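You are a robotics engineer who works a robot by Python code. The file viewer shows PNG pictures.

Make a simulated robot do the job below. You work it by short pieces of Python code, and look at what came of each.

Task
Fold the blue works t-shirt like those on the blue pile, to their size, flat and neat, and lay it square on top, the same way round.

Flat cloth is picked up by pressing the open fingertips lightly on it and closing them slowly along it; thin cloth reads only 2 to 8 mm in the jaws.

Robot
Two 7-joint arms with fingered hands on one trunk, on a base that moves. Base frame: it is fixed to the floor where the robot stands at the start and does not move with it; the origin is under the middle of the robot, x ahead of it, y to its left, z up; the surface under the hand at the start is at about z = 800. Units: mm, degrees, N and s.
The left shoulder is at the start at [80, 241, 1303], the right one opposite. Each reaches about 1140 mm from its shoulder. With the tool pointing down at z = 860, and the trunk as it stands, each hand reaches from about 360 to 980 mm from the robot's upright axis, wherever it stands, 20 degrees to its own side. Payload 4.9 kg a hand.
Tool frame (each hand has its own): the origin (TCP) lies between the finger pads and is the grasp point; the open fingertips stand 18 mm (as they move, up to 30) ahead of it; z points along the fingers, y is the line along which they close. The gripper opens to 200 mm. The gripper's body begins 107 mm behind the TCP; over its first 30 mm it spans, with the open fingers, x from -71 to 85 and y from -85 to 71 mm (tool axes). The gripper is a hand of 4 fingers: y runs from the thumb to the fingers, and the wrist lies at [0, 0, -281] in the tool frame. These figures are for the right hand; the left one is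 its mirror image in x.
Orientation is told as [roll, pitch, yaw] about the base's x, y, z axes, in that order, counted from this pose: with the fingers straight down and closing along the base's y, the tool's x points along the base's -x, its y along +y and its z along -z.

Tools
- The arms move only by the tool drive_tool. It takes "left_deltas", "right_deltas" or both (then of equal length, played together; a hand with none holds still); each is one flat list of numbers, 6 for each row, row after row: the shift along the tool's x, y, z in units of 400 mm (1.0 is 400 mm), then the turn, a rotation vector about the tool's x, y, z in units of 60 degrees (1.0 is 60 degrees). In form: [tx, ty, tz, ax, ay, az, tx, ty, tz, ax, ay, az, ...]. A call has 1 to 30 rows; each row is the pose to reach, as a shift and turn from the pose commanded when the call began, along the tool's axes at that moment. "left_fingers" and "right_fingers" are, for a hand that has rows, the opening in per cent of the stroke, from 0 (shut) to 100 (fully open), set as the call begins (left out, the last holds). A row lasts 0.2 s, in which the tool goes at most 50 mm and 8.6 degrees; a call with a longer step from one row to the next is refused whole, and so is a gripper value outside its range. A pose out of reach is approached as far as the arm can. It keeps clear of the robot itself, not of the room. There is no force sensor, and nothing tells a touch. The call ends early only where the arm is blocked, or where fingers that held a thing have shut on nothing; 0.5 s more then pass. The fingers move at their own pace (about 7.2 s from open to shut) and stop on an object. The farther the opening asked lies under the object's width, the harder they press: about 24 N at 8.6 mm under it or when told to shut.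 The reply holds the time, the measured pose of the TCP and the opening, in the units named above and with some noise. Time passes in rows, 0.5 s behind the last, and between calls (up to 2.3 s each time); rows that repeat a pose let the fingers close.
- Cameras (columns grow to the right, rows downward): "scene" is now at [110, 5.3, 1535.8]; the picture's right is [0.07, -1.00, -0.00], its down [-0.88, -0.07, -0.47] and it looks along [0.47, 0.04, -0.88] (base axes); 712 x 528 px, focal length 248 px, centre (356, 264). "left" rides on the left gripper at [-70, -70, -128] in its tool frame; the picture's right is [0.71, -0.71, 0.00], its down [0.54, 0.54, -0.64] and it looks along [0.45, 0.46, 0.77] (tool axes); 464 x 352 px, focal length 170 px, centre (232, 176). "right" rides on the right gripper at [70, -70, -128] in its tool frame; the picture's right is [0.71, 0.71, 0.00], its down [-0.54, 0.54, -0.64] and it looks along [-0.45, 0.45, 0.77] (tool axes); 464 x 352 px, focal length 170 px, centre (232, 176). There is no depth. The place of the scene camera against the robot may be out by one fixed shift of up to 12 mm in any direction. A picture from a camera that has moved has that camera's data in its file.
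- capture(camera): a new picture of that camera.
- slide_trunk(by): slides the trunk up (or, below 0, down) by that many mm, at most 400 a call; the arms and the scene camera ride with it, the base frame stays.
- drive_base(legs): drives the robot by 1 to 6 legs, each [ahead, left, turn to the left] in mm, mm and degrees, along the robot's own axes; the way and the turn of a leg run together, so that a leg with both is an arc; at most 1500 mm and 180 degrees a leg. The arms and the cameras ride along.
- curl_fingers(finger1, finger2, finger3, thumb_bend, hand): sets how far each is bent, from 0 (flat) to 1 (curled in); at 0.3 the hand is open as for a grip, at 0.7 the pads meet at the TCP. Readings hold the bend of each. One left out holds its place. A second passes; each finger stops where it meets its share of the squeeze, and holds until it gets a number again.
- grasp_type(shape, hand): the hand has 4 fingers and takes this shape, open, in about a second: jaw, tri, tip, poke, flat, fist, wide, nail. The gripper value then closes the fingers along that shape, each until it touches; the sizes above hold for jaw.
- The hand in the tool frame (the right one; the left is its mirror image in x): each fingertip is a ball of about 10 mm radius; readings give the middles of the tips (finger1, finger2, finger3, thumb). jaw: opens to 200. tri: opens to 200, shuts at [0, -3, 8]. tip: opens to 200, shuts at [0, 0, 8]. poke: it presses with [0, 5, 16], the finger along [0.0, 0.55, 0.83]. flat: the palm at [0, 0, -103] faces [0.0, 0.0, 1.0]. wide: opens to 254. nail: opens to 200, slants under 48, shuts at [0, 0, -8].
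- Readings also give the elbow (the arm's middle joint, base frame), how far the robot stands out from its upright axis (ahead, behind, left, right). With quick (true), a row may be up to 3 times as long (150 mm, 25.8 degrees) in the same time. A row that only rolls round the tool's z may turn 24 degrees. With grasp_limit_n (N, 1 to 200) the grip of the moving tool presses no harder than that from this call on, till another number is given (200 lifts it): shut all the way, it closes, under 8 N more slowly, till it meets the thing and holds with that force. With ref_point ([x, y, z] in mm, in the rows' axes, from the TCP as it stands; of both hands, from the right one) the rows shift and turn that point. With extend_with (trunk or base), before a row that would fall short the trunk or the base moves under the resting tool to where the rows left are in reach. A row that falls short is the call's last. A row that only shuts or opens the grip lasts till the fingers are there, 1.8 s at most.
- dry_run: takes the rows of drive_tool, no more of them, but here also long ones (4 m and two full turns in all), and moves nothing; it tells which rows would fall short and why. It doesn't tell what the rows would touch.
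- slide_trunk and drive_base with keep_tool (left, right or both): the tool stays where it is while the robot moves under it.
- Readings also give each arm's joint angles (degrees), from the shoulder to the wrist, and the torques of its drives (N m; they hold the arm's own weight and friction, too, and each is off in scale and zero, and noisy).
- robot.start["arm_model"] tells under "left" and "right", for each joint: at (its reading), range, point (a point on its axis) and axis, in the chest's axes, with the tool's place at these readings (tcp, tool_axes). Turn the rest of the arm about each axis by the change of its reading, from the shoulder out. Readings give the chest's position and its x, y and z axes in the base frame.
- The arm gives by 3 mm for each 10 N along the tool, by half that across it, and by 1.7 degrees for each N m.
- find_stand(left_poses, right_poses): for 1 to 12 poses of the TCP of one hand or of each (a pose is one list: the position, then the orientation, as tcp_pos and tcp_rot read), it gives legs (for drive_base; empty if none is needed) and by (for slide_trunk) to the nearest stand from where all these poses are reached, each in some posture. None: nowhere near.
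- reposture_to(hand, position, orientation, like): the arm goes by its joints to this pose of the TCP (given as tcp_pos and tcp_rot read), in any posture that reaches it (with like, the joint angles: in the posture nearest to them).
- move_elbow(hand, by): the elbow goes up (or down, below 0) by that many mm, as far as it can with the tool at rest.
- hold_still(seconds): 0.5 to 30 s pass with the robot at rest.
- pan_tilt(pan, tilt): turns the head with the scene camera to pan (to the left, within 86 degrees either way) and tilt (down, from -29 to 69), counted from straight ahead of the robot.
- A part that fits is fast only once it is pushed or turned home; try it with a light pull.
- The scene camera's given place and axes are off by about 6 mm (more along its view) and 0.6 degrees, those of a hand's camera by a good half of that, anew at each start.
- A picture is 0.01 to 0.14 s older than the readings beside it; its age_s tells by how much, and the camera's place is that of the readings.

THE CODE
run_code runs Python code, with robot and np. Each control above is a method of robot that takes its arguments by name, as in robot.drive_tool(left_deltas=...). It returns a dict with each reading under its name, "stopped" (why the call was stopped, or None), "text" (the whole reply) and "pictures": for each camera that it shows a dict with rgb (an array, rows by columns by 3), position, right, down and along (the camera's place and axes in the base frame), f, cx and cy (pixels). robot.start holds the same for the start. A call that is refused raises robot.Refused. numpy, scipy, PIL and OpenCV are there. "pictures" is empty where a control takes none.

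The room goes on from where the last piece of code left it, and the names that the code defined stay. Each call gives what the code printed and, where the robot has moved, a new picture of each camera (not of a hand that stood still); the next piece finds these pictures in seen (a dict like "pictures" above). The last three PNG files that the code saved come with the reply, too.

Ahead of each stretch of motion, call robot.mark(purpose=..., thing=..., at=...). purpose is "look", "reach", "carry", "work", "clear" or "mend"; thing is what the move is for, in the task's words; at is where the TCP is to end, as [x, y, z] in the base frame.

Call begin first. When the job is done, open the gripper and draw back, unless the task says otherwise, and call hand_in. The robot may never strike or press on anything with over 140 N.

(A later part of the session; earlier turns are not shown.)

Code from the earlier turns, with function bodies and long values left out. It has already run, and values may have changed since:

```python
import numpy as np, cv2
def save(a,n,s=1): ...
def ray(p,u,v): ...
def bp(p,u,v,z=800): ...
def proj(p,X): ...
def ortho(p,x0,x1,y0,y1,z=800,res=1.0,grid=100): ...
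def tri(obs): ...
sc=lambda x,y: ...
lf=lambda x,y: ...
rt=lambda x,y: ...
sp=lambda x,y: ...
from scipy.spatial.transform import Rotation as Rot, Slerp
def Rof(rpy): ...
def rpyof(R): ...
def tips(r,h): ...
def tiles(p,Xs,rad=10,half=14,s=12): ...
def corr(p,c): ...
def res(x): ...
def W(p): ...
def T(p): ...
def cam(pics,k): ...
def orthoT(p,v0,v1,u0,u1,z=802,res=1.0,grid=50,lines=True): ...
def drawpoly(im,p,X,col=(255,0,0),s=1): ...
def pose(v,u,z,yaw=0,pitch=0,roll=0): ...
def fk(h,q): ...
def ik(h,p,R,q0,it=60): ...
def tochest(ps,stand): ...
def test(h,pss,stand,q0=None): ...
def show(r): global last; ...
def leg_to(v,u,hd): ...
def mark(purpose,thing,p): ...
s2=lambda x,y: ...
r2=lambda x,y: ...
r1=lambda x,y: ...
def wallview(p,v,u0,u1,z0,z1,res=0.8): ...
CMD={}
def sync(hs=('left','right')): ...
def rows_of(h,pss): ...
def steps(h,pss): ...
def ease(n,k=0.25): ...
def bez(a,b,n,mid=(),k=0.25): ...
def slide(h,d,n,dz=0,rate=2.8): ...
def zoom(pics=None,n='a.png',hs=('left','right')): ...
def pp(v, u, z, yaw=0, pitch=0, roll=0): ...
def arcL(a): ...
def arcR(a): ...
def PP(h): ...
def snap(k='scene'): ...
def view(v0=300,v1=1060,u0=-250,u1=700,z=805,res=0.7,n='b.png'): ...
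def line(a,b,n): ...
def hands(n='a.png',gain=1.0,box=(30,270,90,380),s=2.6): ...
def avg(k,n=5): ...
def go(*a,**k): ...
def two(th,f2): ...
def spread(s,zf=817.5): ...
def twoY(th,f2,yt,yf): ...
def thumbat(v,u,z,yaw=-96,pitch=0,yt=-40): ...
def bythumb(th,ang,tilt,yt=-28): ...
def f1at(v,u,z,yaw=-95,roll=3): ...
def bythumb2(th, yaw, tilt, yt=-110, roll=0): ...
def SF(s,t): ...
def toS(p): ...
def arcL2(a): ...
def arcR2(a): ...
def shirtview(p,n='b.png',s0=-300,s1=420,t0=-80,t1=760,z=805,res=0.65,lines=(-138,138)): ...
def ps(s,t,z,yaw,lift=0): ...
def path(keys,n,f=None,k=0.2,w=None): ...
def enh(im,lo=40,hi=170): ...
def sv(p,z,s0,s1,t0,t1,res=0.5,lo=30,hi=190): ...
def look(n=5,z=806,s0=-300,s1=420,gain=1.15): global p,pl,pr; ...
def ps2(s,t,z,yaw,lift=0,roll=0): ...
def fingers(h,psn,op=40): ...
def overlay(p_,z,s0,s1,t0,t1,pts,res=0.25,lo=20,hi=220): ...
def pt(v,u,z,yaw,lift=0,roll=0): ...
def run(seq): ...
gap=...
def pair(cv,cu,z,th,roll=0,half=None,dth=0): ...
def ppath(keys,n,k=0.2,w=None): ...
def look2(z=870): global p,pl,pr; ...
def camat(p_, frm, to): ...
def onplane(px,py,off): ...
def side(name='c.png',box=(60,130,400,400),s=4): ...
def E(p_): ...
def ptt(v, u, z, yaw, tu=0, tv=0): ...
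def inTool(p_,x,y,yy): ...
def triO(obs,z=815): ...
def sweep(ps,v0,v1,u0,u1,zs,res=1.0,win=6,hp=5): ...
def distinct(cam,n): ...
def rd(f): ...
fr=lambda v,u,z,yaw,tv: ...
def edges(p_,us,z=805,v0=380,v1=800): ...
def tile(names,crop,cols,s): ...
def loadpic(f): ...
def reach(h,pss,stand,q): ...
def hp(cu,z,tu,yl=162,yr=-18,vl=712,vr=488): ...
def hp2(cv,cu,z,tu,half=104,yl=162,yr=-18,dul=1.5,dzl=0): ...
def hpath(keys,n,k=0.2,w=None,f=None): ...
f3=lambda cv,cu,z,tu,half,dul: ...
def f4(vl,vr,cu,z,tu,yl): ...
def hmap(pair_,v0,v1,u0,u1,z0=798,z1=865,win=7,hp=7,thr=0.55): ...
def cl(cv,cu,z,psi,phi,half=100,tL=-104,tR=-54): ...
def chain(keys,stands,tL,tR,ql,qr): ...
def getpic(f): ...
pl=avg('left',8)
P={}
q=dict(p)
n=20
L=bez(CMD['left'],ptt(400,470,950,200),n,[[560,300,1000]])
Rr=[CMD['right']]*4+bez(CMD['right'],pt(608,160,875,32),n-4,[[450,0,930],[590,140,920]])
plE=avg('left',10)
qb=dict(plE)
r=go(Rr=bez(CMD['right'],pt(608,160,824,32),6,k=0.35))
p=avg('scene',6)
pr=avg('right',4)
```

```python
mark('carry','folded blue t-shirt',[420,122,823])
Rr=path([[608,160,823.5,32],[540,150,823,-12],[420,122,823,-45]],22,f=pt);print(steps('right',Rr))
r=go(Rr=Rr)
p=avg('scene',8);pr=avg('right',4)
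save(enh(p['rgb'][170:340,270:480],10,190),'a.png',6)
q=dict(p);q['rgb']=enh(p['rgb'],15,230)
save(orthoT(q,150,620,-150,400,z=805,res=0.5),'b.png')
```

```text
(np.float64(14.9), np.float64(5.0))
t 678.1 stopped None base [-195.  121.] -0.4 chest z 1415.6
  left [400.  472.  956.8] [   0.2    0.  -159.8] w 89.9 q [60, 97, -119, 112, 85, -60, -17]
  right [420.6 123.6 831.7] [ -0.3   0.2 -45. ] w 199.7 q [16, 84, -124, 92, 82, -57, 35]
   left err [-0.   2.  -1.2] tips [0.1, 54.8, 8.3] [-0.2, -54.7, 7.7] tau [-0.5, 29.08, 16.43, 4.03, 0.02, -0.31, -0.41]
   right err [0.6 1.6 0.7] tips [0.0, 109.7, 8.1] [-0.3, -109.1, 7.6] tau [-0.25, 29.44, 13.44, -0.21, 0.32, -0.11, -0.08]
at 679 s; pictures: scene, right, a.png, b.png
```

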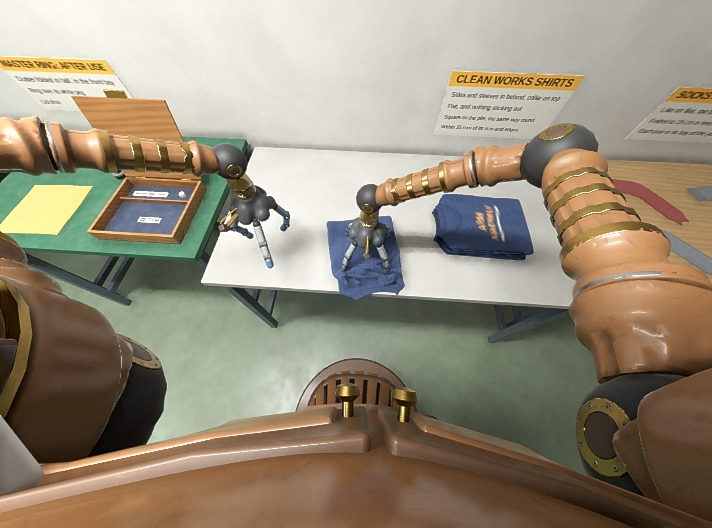

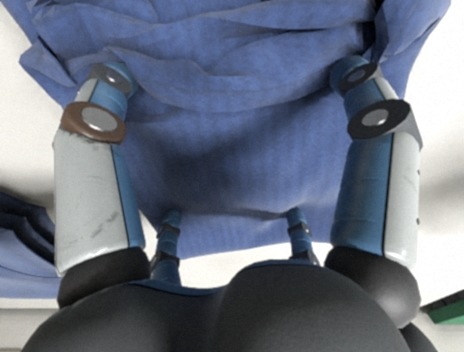

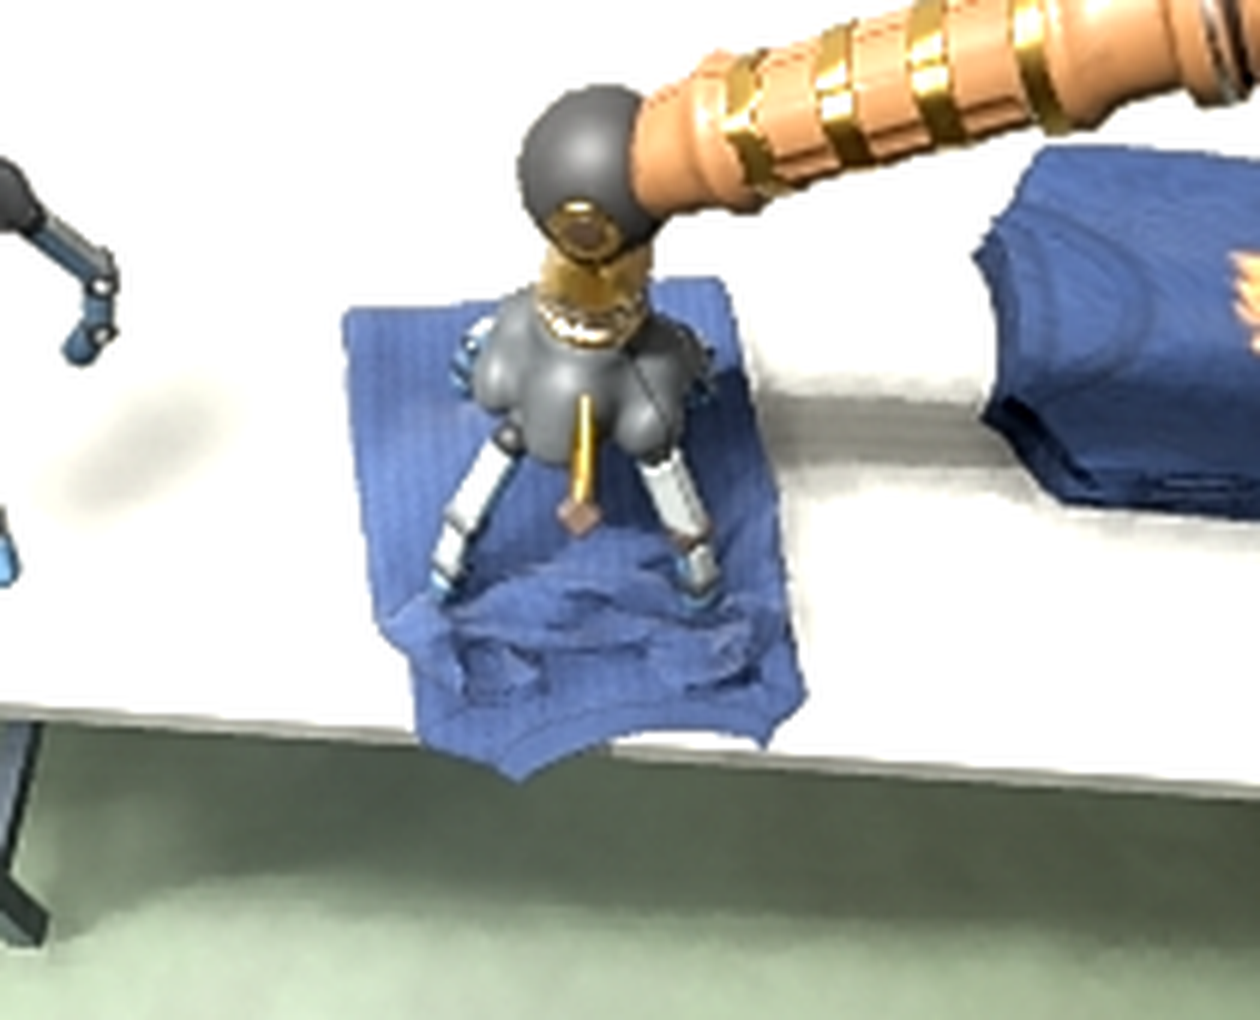

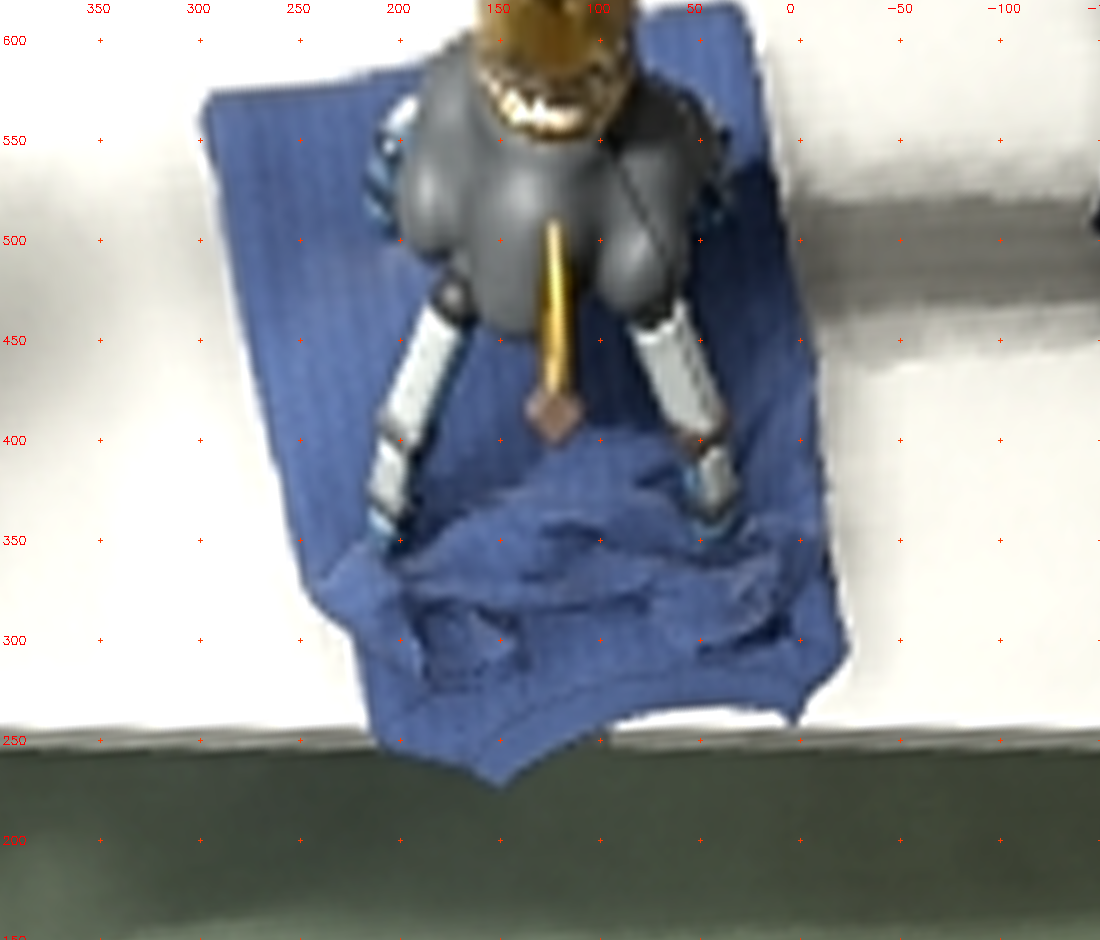

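```python
mark('carry','folded blue t-shirt',[358,120,821])
Rr=path([[420,122,823,-45],[405,121,821.2,-50],[358,120,821,-57]],10,f=pt);print(steps('right',Rr))
r=go(Rr=Rr)
p=avg('scene',8);pr=avg('right',4)
save(enh(p['rgb'][190:340,290:460],10,190),'a.png',7)
q=dict(p);q['rgb']=enh(p['rgb'],15,230)
save(orthoT(q,120,600,-100,350,z=805,res=0.5),'b.png')
```

```text
(np.float64(12.5), np.float64(1.7))
t 681.2 stopped None base [-195.  121.] -0.4 chest z 1415.2
  left [399.9 472.  956.8] [   0.2    0.  -159.8] w 89.9 q [60, 97, -119, 112, 85, -60, -18]
  right [358.2 121.4 829.9] [  0.    0.1 -57.2] w 200.0 q [17, 84, -126, 102, 75, -57, 58]
   left err [-0.1  2.  -1.2] tips [0.1, 54.8, 8.3] [-0.2, -54.7, 7.7] tau [-0.72, 29.52, 15.76, 4.04, -0.03, -0.31, -0.41]
   right err [0.2 1.4 0.9] tips [0.0, 109.7, 8.1] [0.3, -109.8, 7.9] tau [0.62, 27.73, 14.43, 0.92, 0.28, 0.04, -0.07]
at 682 s; pictures: scene, right, a.png, b.png
```

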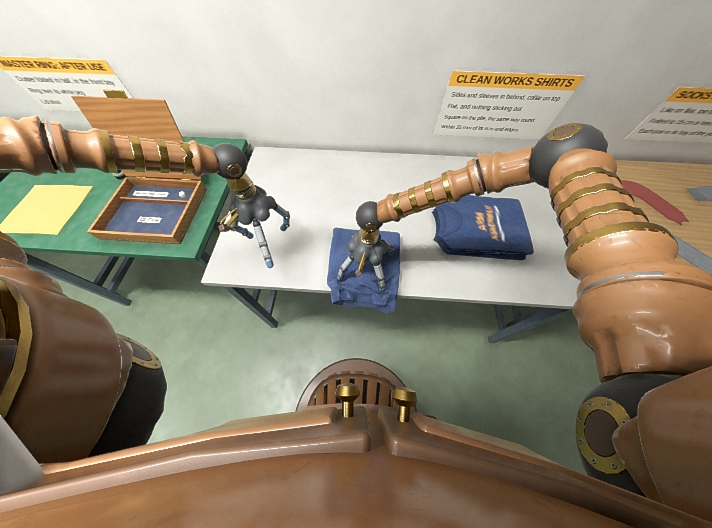

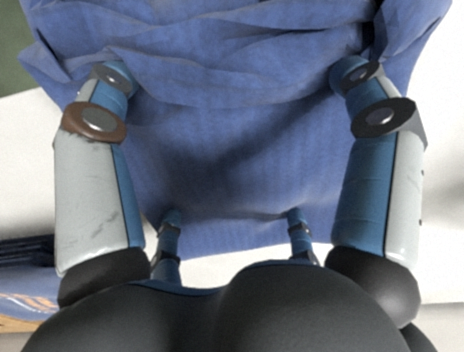

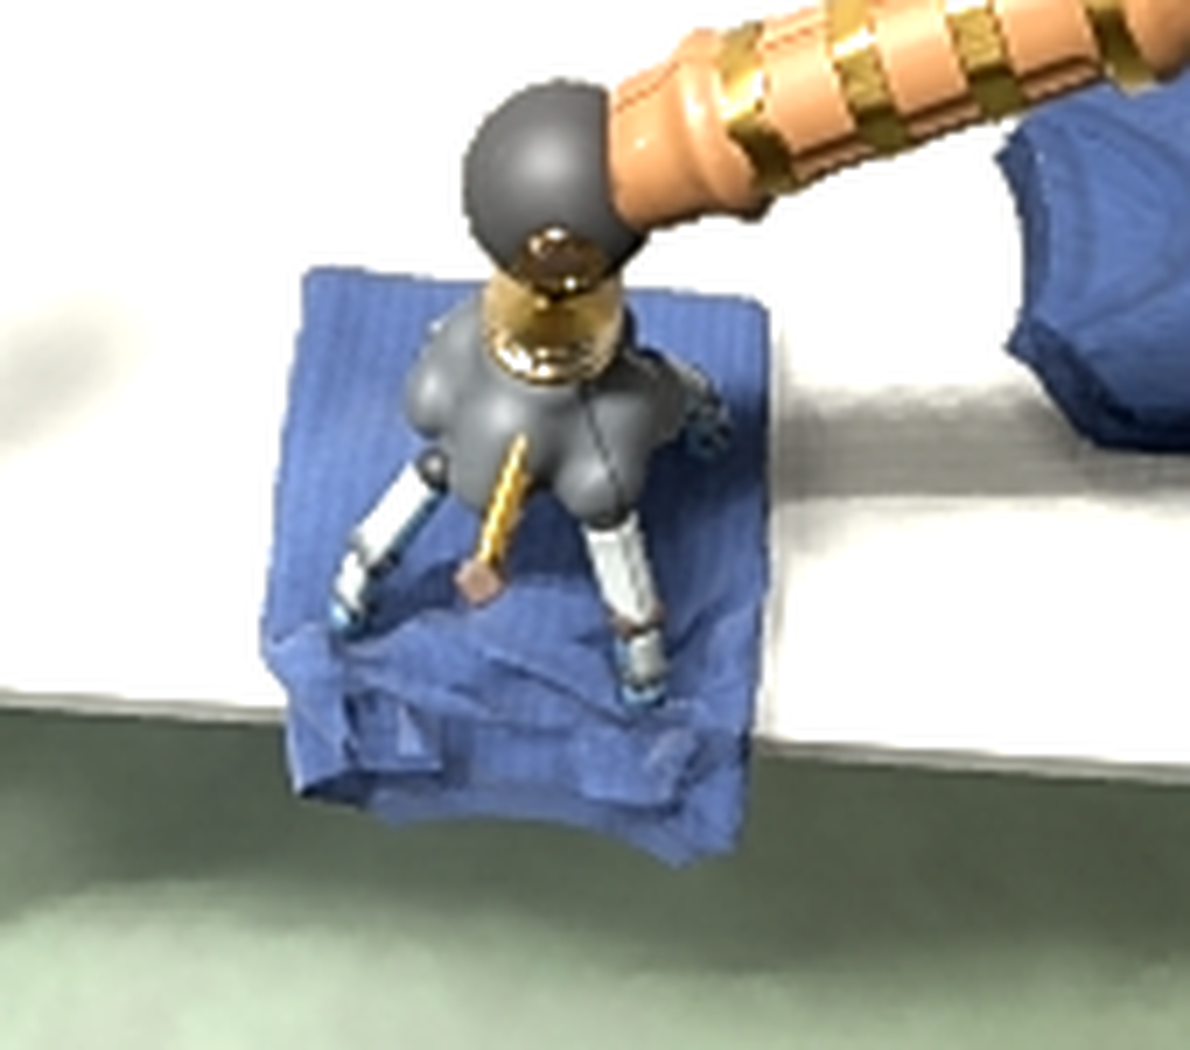

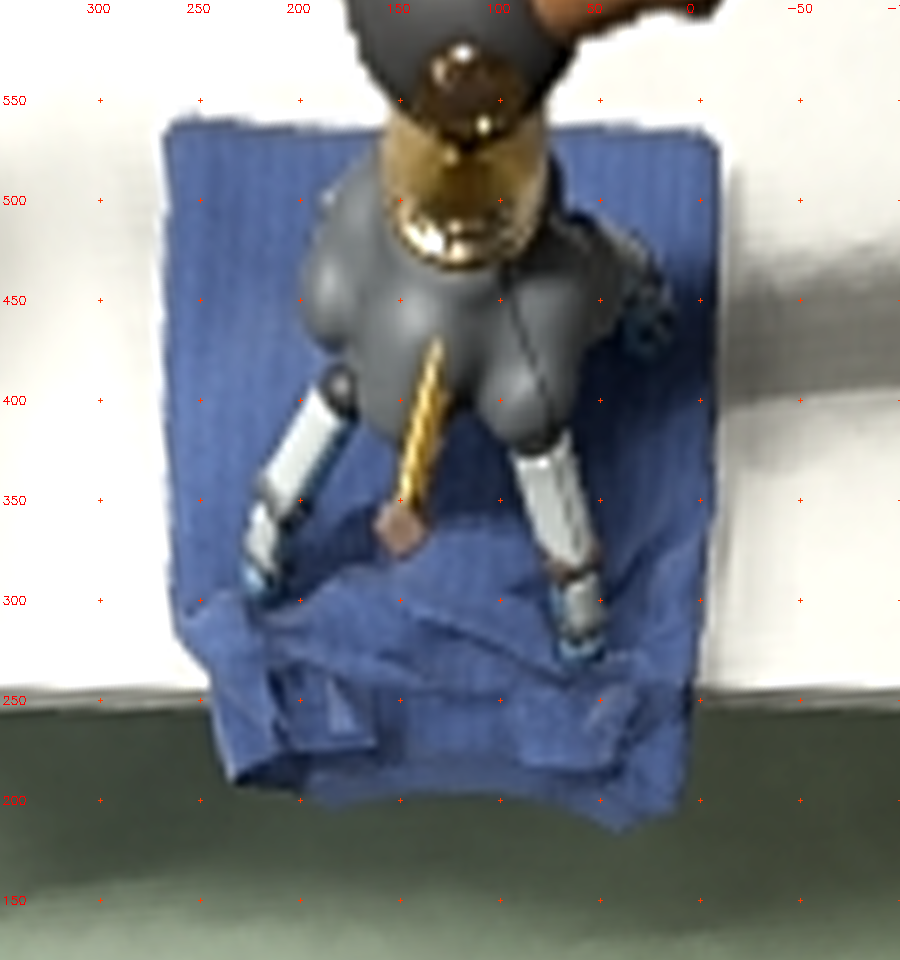

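```python
r=go(Rr=path([[358,120,821,-57],[348,120,821,-56.5]],3,f=pt))
mark('clear','folded blue t-shirt',[340,40,930])
r=go(Rr=path([[348,120,821,-56.5],[348,118,865,-57],[345,60,930,-75]],9,f=pt))
p=avg('scene',8);pr=avg('right',6);P_over=p;PR_over=pr
q=dict(p);q['rgb']=enh(p['rgb'],15,230)
save(orthoT(q,120,600,-100,350,z=805,res=0.5),'b.png')
qa=dict(pr);qa['rgb']=enh(pr['rgb'],10,190)
save(orthoT(qa,120,600,-100,350,z=805,res=0.5),'a.png')
for bv in (-440,-500):
  for dz in (113,200):
    st=(bv,122,0,dz)
    ql,qr=chain([(200,122,950,0,20,100),(150,122,840,0,70,100),(241,122,810,0,75,100),(300,122,950,0,50,100)],[st]*6,-109,-109,np.array([40,90,-120,110,80,-60,60.]),np.array([40,90,-120,110,80,-60,80.]))
```

```text
t 683.0 stopped None base [-195.  121.] -0.4 chest z 1415.3
  left [399.8 472.  956.9] [   0.2    0.  -159.8] w 89.9 q [60, 97, -119, 112, 85, -60, -18]
  right [348.9 120.9 829.5] [ -0.1   0.2 -56.8] w 199.9 q [18, 84, -126, 103, 74, -57, 58]
   left err [-0.2  2.  -1.1] tips [0.1, 54.8, 8.3] [-0.2, -54.7, 7.7] tau [-0.75, 29.58, 14.46, 3.85, -0.1, -0.38, -0.4]
   right err [0.9 0.9 0.5] tips [0.0, 109.7, 8.1] [0.3, -109.8, 7.9] tau [0.53, 26.79, 13.02, 0.82, 0.25, -0.05, -0.14]
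t 685.4 stopped None base [-195.  121.] -0.2 chest z 1419.3
  left [399.8 472.3 956.5] [   0.2    0.  -159.8] w 89.9 q [60, 96, -120, 112, 84, -60, -18]
  right [345.4  61.6 938.4] [ -0.2   0.1 -75. ] w 199.7 q [28, 94, -120, 116, 79, -61, 74]
   left err [-0.2  2.3 -1.5] tips [0.1, 54.8, 8.3] [-0.2, -54.7, 7.7] tau [-1.14, 30.47, 15.14, 4.02, -0.08, -0.4, -0.48]
   right err [0.4 1.6 0.4] tips [0.0, 109.7, 8.1] [-0.4, -109.1, 9.4] tau [0.1, 26.14, 14.07, 0.06, 0.12, 0.06, -0.12]
(200, 122, 950, 0, 20, 100) (-440, 122, 0, 113) L [33, 94, -120, 117, 56, -62, 78] 0 0 R [34, 91, -118, 117, 55, -64, 114] 0 0
(150, 122, 840, 0, 70, 100) (-440, 122, 0, 113) L [33, 62, -146, 112, -27, -96, 106] 0 0 R [33, 62, -146, 112, -27, -96, 144] 0 0
(241, 122, 810, 0, 75, 100) (-440, 122, 0, 113) L [29, 61, -142, 96, -29, -87, 111] 0 0 R [29, 61, -142, 96, -29, -87, 149] 0 0
(300, 122, 950, 0, 50, 100) (-440, 122, 0, 113) L [34, 83, -124, 114, 14, -71, 92] 0 0 R [34, 83, -124, 114, 14, -71, 130] 0 0
(200, 122, 950, 0, 20, 100) (-440, 122, 0, 200) L [31, 86, -126, 111, 48, -59, 79] 0 0 R [33, 83, -124, 111, 47, -62, 115] 0 0
(150, 122, 840, 0, 70, 100) (-440, 122, 0, 200) L [37, 51, -146, 98, -36, -87, 106] 0 0 R [38, 51, -146, 98, -36, -87, 144] 0 0
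(241, 122, 810, 0, 75, 100) (-440, 122, 0, 200) L [32, 49, -139, 80, -38, -79, 112] 0 0 R [32, 49, -139, 80, -39, -78, 150] 0 0
(300, 122, 950, 0, 50, 100) (-440, 122, 0, 200) L [36, 71, -125, 105, 5, -69, 87] 0 0 R [36, 70, -125, 105, 5, -68, 125] 0 0
(200, 122, 950, 0, 20, 100) (-500, 122, 0, 113) L [31, 93, -119, 108, 61, -59, 70] 0 0 R [32, 91, -117, 108, 60, -61, 106] 0 0
(150, 122, 840, 0, 70, 100) (-500, 122, 0, 113) L [30, 66, -143, 107, -22, -90, 109] 0 0 R [31, 65, -142, 107, -24, -89, 145] 0 0
(241, 122, 810, 0, 75, 100) (-500, 122, 0, 113) L [25, 63, -140, 90, -25, -81, 114] 0 0 R [27, 62, -139, 90, -26, -81, 150] 0 0
(300, 122, 950, 0, 50, 100) (-500, 122, 0, 113) L [29, 87, -126, 105, 18, -63, 94] 0 0 R [30, 86, -124, 105, 18, -64, 129] 0 0
(200, 122, 950, 0, 20, 100) (-500, 122, 0, 200) L [29, 86, -124, 102, 54, -56, 71] 0 0 R [31, 84, -122, 102, 53, -58, 108] 0 0
(150, 122, 840, 0, 70, 100) (-500, 122, 0, 200) L [30, 56, -144, 93, -29, -84, 111] 0 0 R [32, 55, -143, 93, -30, -83, 147] 0 0
(241, 122, 810, 0, 75, 100) (-500, 122, 0, 200) L [24, 53, -138, 73, -32, -75, 118] 0 0 R [25, 52, -137, 73, -34, -74, 154] 0 0
(300, 122, 950, 0, 50, 100) (-500, 122, 0, 200) L [29, 77, -127, 97, 10, -61, 93] 0 0 R [30, 75, -126, 97, 10, -61, 128] 0 0
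at 685 s; pictures: scene, right, b.png, a.png
```

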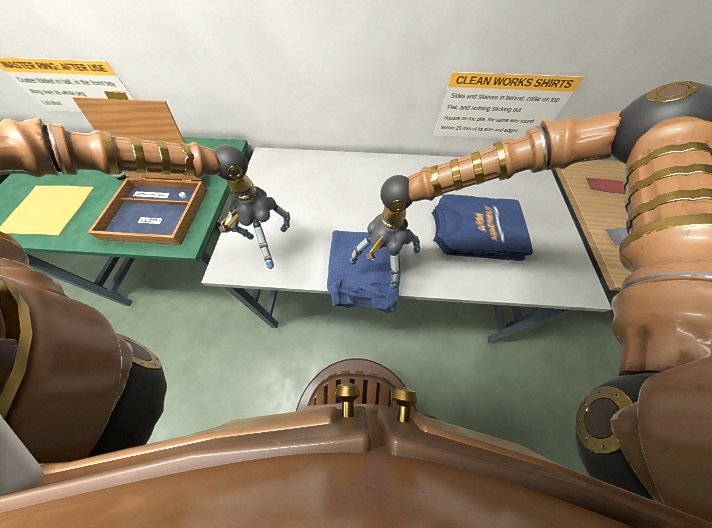

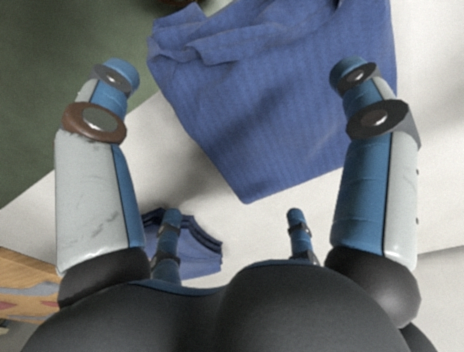

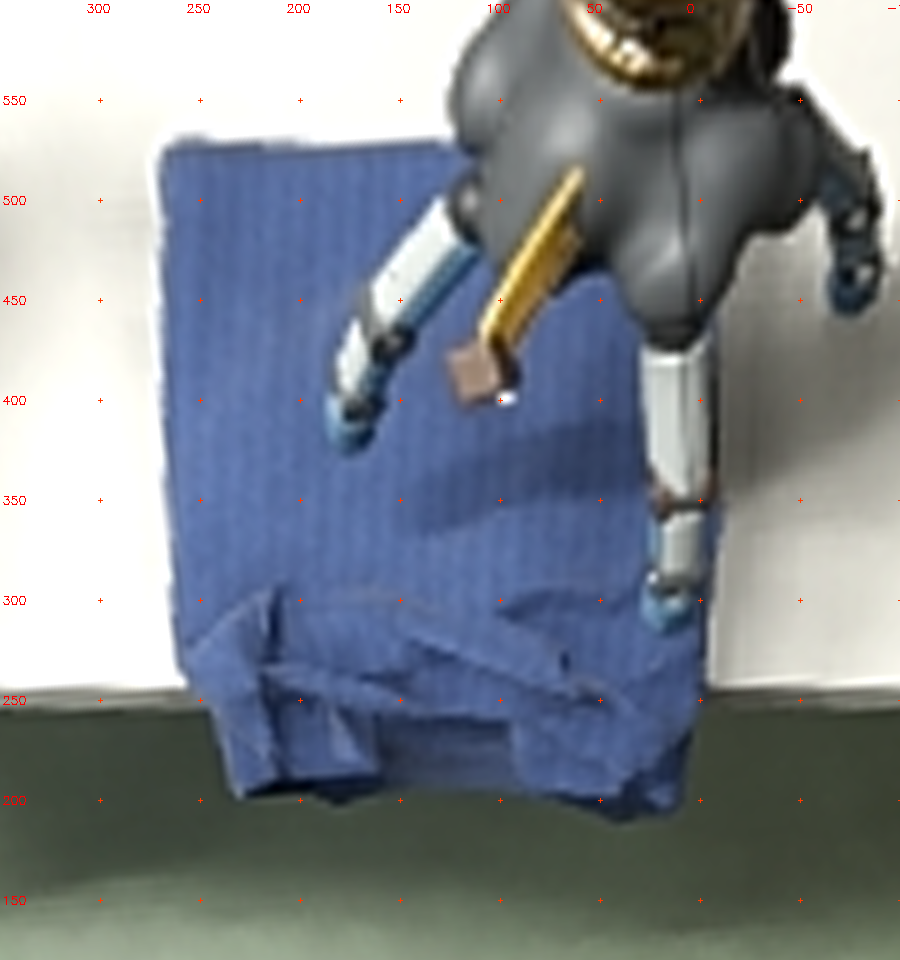

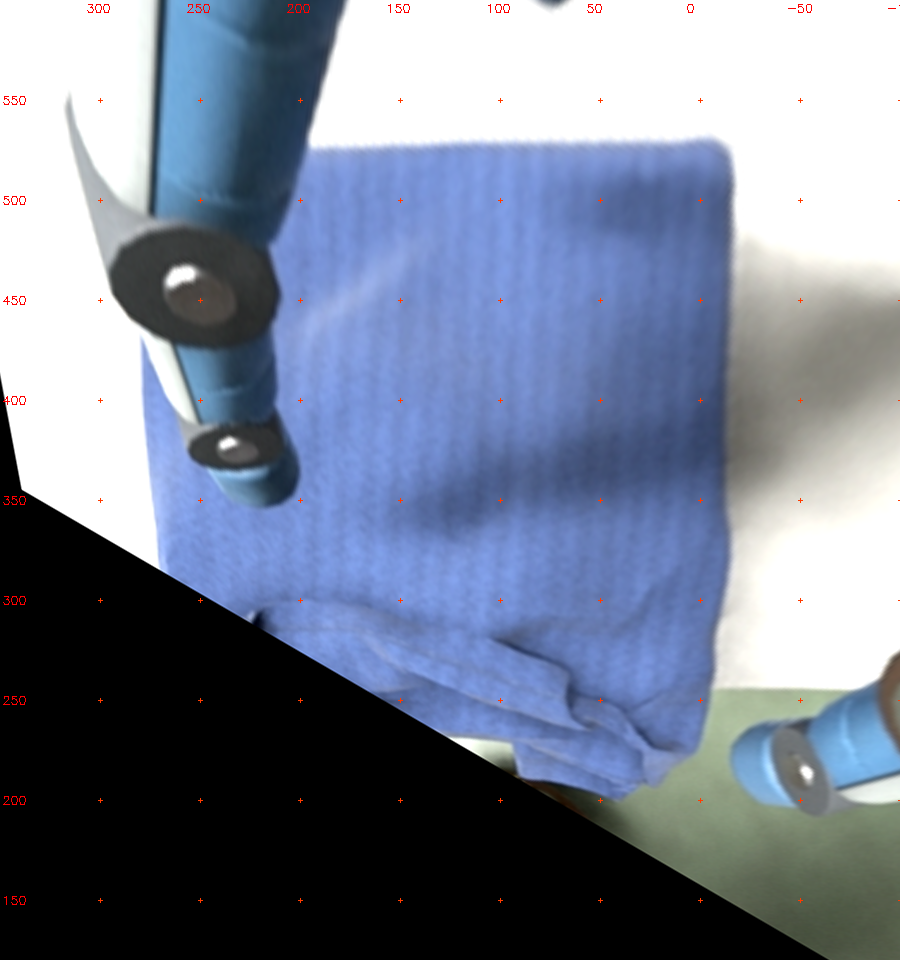

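```python
tL,tR=71,-109
print([gap(*cl(240,120,812,0,75,97,tL,tR),op) for op in (90,0)])
st=(-490,122,0,113)
ql,qr=chain([(180,122,930,0,20,97),(150,122,820,0,72,97),(241,122,810,0,75,97),(300,122,950,0,50,97),(380,122,1080,10,20,97),(420,122,1170,25,0,97)],[st]*6,tL,tR,np.array([40,90,-120,110,80,-60,-110.]),np.array([40,90,-120,110,80,-60,80.]))
lay=[(578,-487,1190,90,0,97),(578,-470,1140,90,-8,97),(578,-350,1090,90,-30,97),(578,-255,970,90,-48,97),(578,-222,888,90,-55,97),(578,-140,900,90,-55,97)]
for st in [(30,-300,25,113),(30,-200,20,113),(30,-100,10,113),(30,-200,10,200),(30,-100,25,200),(0,-300,40,200)]:
    print();chain(lay,[st]*6,tL,tR,np.array([40,90,-110,110,80,-70,-70.]),np.array([10,90,-110,80,90,-70,10.]))
```

```text
[np.float64(38.0), np.float64(47.0)]
(180, 122, 930, 0, 20, 97) (-490, 122, 0, 113) L [31, 93, -122, 111, 57, -59, -105] 0 0 R [33, 90, -119, 111, 56, -62, 111] 0 0
(150, 122, 820, 0, 72, 97) (-490, 122, 0, 113) L [27, 64, -145, 103, -24, -93, -67] 0 0 R [30, 62, -144, 103, -27, -91, 148] 0 0
(241, 122, 810, 0, 75, 97) (-490, 122, 0, 113) L [24, 64, -142, 91, -24, -83, -65] 0 0 R [27, 62, -140, 91, -26, -82, 151] 0 0
(300, 122, 950, 0, 50, 97) (-490, 122, 0, 113) L [28, 88, -127, 107, 18, -64, -84] 0 0 R [30, 86, -125, 107, 17, -65, 130] 0 0
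(380, 122, 1080, 10, 20, 97) (-490, 122, 0, 113) L [22, 103, -116, 83, 87, -60, -125] 0 0 R [22, 103, -118, 77, 96, -52, 65] 0 0
(420, 122, 1170, 25, 0, 97) (-490, 122, 0, 113) L [13, 102, -109, 54, 111, -83, -137] 0 0 R [1, 97, -114, 24, 115, -86, 15] 17 1

(578, -487, 1190, 90, 0, 97) (30, -300, 25, 113) L [-23, 97, -90, 93, 98, -90, -18] 0 0 R [84, 113, -96, 124, 107, -73, -9] 0 0
(578, -470, 1140, 90, -8, 97) (30, -300, 25, 113) L [-16, 92, -91, 101, 92, -81, -18] 0 0 R [74, 114, -104, 125, 100, -73, 0] 0 0
(578, -350, 1090, 90, -30, 97) (30, -300, 25, 113) L [14, 79, -93, 119, 85, -63, -30] 0 0 R [40, 110, -118, 112, 100, -88, 18] 0 0
(578, -255, 970, 90, -48, 97) (30, -300, 25, 113) L [37, 63, -106, 113, 92, -50, -66] 0 0 R [14, 93, -130, 84, 100, -99, 19] 0 0
(578, -222, 888, 90, -55, 97) (30, -300, 25, 113) L [44, 54, -110, 102, 101, -51, -89] 0 0 R [3, 82, -134, 63, 99, -102, 14] 0 0
(578, -140, 900, 90, -55, 97) (30, -300, 25, 113) L [51, 56, -109, 101, 107, -57, -96] 0 0 R [-8, 78, -131, 45, 100, -107, 6] 0 0

(578, -487, 1190, 90, 0, 97) (30, -200, 20, 113) L [-31, 97, -90, 80, 97, -91, -18] 0 0 R [87, 113, -97, 121, 107, -73, -22] 0 0
(578, -470, 1140, 90, -8, 97) (30, -200, 20, 113) L [-24, 92, -91, 90, 92, -81, -15] 0 0 R [78, 114, -105, 122, 99, -73, -12] 0 0
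(578, -350, 1090, 90, -30, 97) (30, -200, 20, 113) L [6, 80, -93, 115, 80, -61, -19] 0 0 R [45, 111, -118, 115, 96, -87, 12] 0 0
(578, -255, 970, 90, -48, 97) (30, -200, 20, 113) L [30, 65, -109, 115, 82, -41, -49] 0 0 R [18, 95, -131, 92, 95, -97, 19] 0 0
(578, -222, 888, 90, -55, 97) (30, -200, 20, 113) L [38, 57, -115, 106, 95, -37, -76] 0 0 R [8, 84, -135, 74, 94, -100, 16] 0 0
(578, -140, 900, 90, -55, 97) (30, -200, 20, 113) L [47, 59, -115, 107, 103, -42, -85] 0 0 R [-1, 82, -132, 62, 97, -104, 12] 0 0

(578, -487, 1190, 90, 0, 97) (30, -100, 10, 113) L [-35, 96, -91, 67, 97, -91, -17] 0 0 R [80, 111, -98, 112, 107, -76, -33] 0 0
(578, -470, 1140, 90, -8, 97) (30, -100, 10, 113) L [-26, 92, -92, 80, 92, -81, -13] 0 0 R [73, 111, -105, 115, 99, -74, -23] 0 0
(578, -350, 1090, 90, -30, 97) (30, -100, 10, 113) L [3, 83, -94, 112, 76, -59, -8] 0 0 R [43, 111, -118, 113, 91, -86, 4] 0 0
(578, -255, 970, 90, -48, 97) (30, -100, 10, 113) L [26, 68, -111, 117, 66, -34, -25] 0 0 R [17, 95, -131, 94, 89, -97, 14] 0 0
(578, -222, 888, 90, -55, 97) (30, -100, 10, 113) L [30, 67, -124, 109, 79, -16, -46] 0 0 R [7, 84, -135, 78, 88, -99, 13] 0 0
(578, -140, 900, 90, -55, 97) (30, -100, 10, 113) L [39, 72, -127, 113, 100, -15, -69] 0 0 R [-2, 83, -132, 68, 91, -103, 11] 0 0

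(578, -487, 1190, 90, 0, 97) (30, -200, 10, 200) L [-21, 90, -94, 87, 91, -86, -11] 0 0 R [69, 106, -106, 116, 99, -69, -18] 0 0
(578, -470, 1140, 90, -8, 97) (30, -200, 10, 200) L [-14, 86, -96, 96, 84, -77, -9] 0 0 R [60, 106, -113, 115, 91, -70, -9] 0 0
(578, -350, 1090, 90, -30, 97) (30, -200, 10, 200) L [17, 75, -103, 118, 69, -56, -14] 0 0 R [29, 101, -123, 105, 89, -86, 11] 0 0
(578, -255, 970, 90, -48, 97) (30, -200, 10, 200) L [38, 68, -123, 113, 76, -26, -47] 0 0 R [3, 84, -132, 75, 90, -96, 12] 0 0
(578, -222, 888, 90, -55, 97) (30, -200, 10, 200) L [46, 58, -127, 101, 105, -24, -88] 0 0 R [-10, 71, -134, 49, 89, -98, 4] 0 0
(578, -140, 900, 90, -55, 97) (30, -200, 10, 200) L [57, 60, -127, 102, 110, -32, -98] 0 0 R [-25, 66, -130, 24, 92, -102, -7] 0 0

(578, -487, 1190, 90, 0, 97) (30, -100, 25, 200) L [-52, 89, -92, 55, 90, -88, -27] 0 0 R [99, 112, -110, 118, 102, -63, -34] 0 0
(578, -470, 1140, 90, -8, 97) (30, -100, 25, 200) L [-43, 84, -92, 68, 87, -78, -23] 0 0 R [91, 112, -118, 121, 91, -62, -21] 0 0
(578, -350, 1090, 90, -30, 97) (30, -100, 25, 200) L [-13, 74, -96, 99, 74, -57, -21] 0 0 R [60, 107, -127, 120, 82, -79, 11] 0 0
(578, -255, 970, 90, -48, 97) (30, -100, 25, 200) L [9, 60, -109, 100, 78, -34, -48] 0 0 R [34, 89, -137, 98, 83, -92, 21] 0 0
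(578, -222, 888, 90, -55, 97) (30, -100, 25, 200) L [16, 50, -112, 89, 97, -30, -80] 0 0 R [23, 77, -139, 79, 83, -95, 19] 0 0
(578, -140, 900, 90, -55, 97) (30, -100, 25, 200) L [27, 52, -115, 93, 102, -35, -87] 0 0 R [15, 76, -135, 71, 87, -99, 17] 0 0

(578, -487, 1190, 90, 0, 97) (0, -300, 40, 200) L [-38, 90, -93, 80, 90, -87, -31] 0 0 R [101, 114, -110, 126, 100, -61, -12] 0 0
(578, -470, 1140, 90, -8, 97) (0, -300, 40, 200) L [-31, 84, -93, 86, 87, -78, -32] 0 0 R [90, 113, -118, 126, 91, -63, -1] 0 0
(578, -350, 1090, 90, -30, 97) (0, -300, 40, 200) L [-4, 72, -95, 101, 85, -62, -47] 0 0 R [57, 105, -127, 114, 92, -81, 20] 0 0
(578, -255, 970, 90, -48, 97) (0, -300, 40, 200) L [14, 55, -99, 90, 97, -55, -84] 0 0 R [31, 87, -135, 84, 95, -93, 21] 0 0
(578, -222, 888, 90, -55, 97) (0, -300, 40, 200) L [15, 46, -97, 75, 106, -58, -106] 0 0 R [19, 75, -138, 61, 95, -96, 15] 0 0
(578, -140, 900, 90, -55, 97) (0, -300, 40, 200) L [21, 48, -96, 73, 109, -64, -111] 0 0 R [9, 72, -134, 45, 98, -101, 8] 0 0
at 685 s; pictures: none, as the robot has not moved
```

```python
mark('reach','shoulders of the folded blue t-shirt',[140,122,805])
r=show(robot.grasp_type(shape='tip',hand='right'))
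r=show(robot.drive_base(legs=[leg_to(-485,122,0)]));sync()
tL,tR=69,-111
A,B=cl(140,122,805,0,76,100,tL,tR)
n=28
L=bez(CMD['left'],A,n,[[120,400,950],[110,260,830]],k=0.15);Rr=bez(CMD['right'],B,n,[[70,-20,920],[110,0,830]],k=0.15)
print(steps('left',L),steps('right',Rr),[int(gap(a,b,80)) for a,b in zip(L,Rr)])
go(L=L,Rr=Rr,dry=True)
```

```text
t 686.4 stopped None base [-195.  121.] -0.4 chest z 1419.3
  left [399.9 472.  956.8] [   0.2    0.  -159.8] w 89.9 q [60, 96, -120, 112, 84, -60, -18]
  right [345.2  61.5 938.4] [ -0.2   0.  -74.8] w 200.0 q [28, 94, -120, 115, 80, -61, 74]
t 688.8 stopped None base [-484.  123.] 0.4 chest z 1419.4
  left [104.7 477.  957.7] [ 2.000e-01  1.000e-01 -1.594e+02] w 89.9 q [60, 96, -120, 112, 84, -60, -17]
  right [ 53.5  65.4 939.1] [ -0.1   0.  -74.4] w 200.0 q [28, 94, -120, 116, 79, -61, 74]
(np.float64(12.2), np.float64(5.8)) (np.float64(7.6), np.float64(3.4)) [226, 229, 229, 217, 203, 191, 179, 168, 158, 149, 142, 136, 132, 130, 117, 98, 79, 59, 41, 26, 22, 34, 45, 55, 61, 52, 47, 44]
[(np.float64(12.2), np.float64(5.8)), (np.float64(7.6), np.float64(3.4))]
every row is in reach
left fingertips at the last pose, as now bent (base frame): [[257.0, 282.0, 861.0], [209.0, 176.0, 755.0], [135.0, 41.0, 759.0], [217.0, 130.0, 855.0]]
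right fingertips at the last pose, as now bent (base frame): [[183.0, 97.0, 860.0], [146.0, -78.0, 904.0], [55.0, -146.0, 759.0], [131.0, 13.0, 705.0]]
at 689 s; pictures: scene, right, left
```

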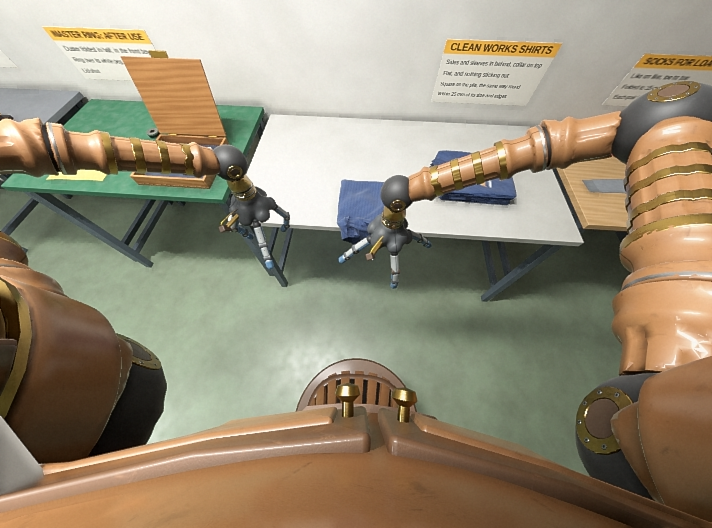

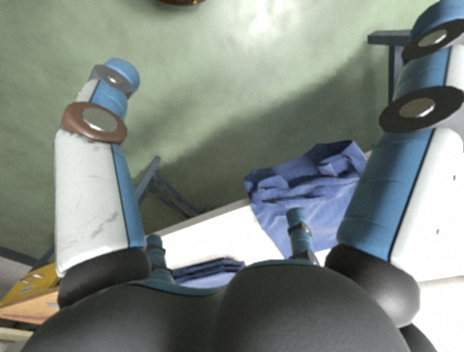

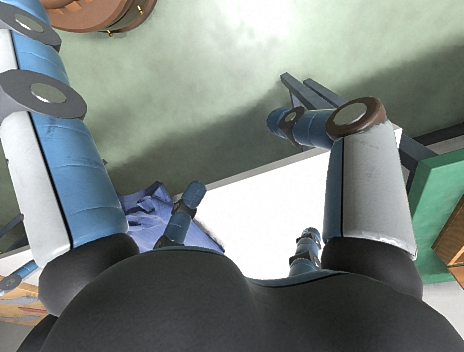

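```python
prF=avg('right',8);plF=avg('left',8);pF=avg('scene',8)
def bez2(a,b,n,mid,rot_end=1.0,k=0.15):
    X=bez(a,b,n,mid,k=k);sl=Slerp([0,1],Rot.from_matrix([a[1],b[1]]));m=int(round(n*rot_end));e=np.r_[ease(m,k),np.ones(n-m)]
    return [(x[0],sl(min(t,1)).as_matrix()) for x,t in zip(X,e)]
A,B=cl(140,122,805,0,76,102,tL,tR)
n=28
L=bez2(CMD['left'],A,n,[[120,460,930],[130,380,810]],0.75);Rr=bez2(CMD['right'],B,n,[[70,-10,920],[120,0,820]],0.8)
g=[int(gap(a,b,70)) for a,b in zip(L,Rr)];print(steps('left',L),steps('right',Rr),g)
if min(g)>38 and steps('left',L)[1]<8.55:
    r=go(L=L,Rr=Rr,lf=70,rf=70)
    pl=avg('left',8);pr=avg('right',8);p=avg('scene',8)
    save(np.hstack([enh(pl['rgb'],10,210),enh(pr['rgb'],5,170)]),'a.png',2)
    save(enh(p['rgb'][160:330,290:460],10,190),'b.png',6)
save(enh(prF['rgb'][125:260,225:380],10,170),'c.png',7)
```

```text
(np.float64(12.6), np.float64(7.7)) (np.float64(7.4), np.float64(4.3)) [228, 236, 226, 214, 203, 194, 188, 184, 183, 184, 167, 151, 136, 122, 111, 105, 103, 107, 114, 118, 117, 110, 100, 86, 72, 61, 53, 49]
t 695.5 stopped None base [-484.  123.] 0.4 chest z 1418.9
  left [132.  224.9 806.8] [-74.8 -20.4  84.6] w 69.5 q [43, 51, -142, 100, -43, -85, -82]
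  right [132.4  20.1 805.8] [ 74.8  20.4 -95.2] w 70.5 q [42, 51, -142, 100, -43, -86, 141]
   left err [ 0.7  0.9 -0.4] tips [-0.5, 44.1, 7.9] [0.5, -45.5, 7.6] tau [-0.56, 18.31, 10.37, 11.18, -1.78, -1.22, -0.41]
   right err [ 1.2  0.1 -1.4] tips [-0.3, 44.4, 8.0] [-0.2, -45.8, 7.8] tau [0.82, 16.87, 10.39, 6.71, -1.71, -0.87, 0.01]
at 696 s; pictures: scene, right, left, a.png, b.png, c.png
```

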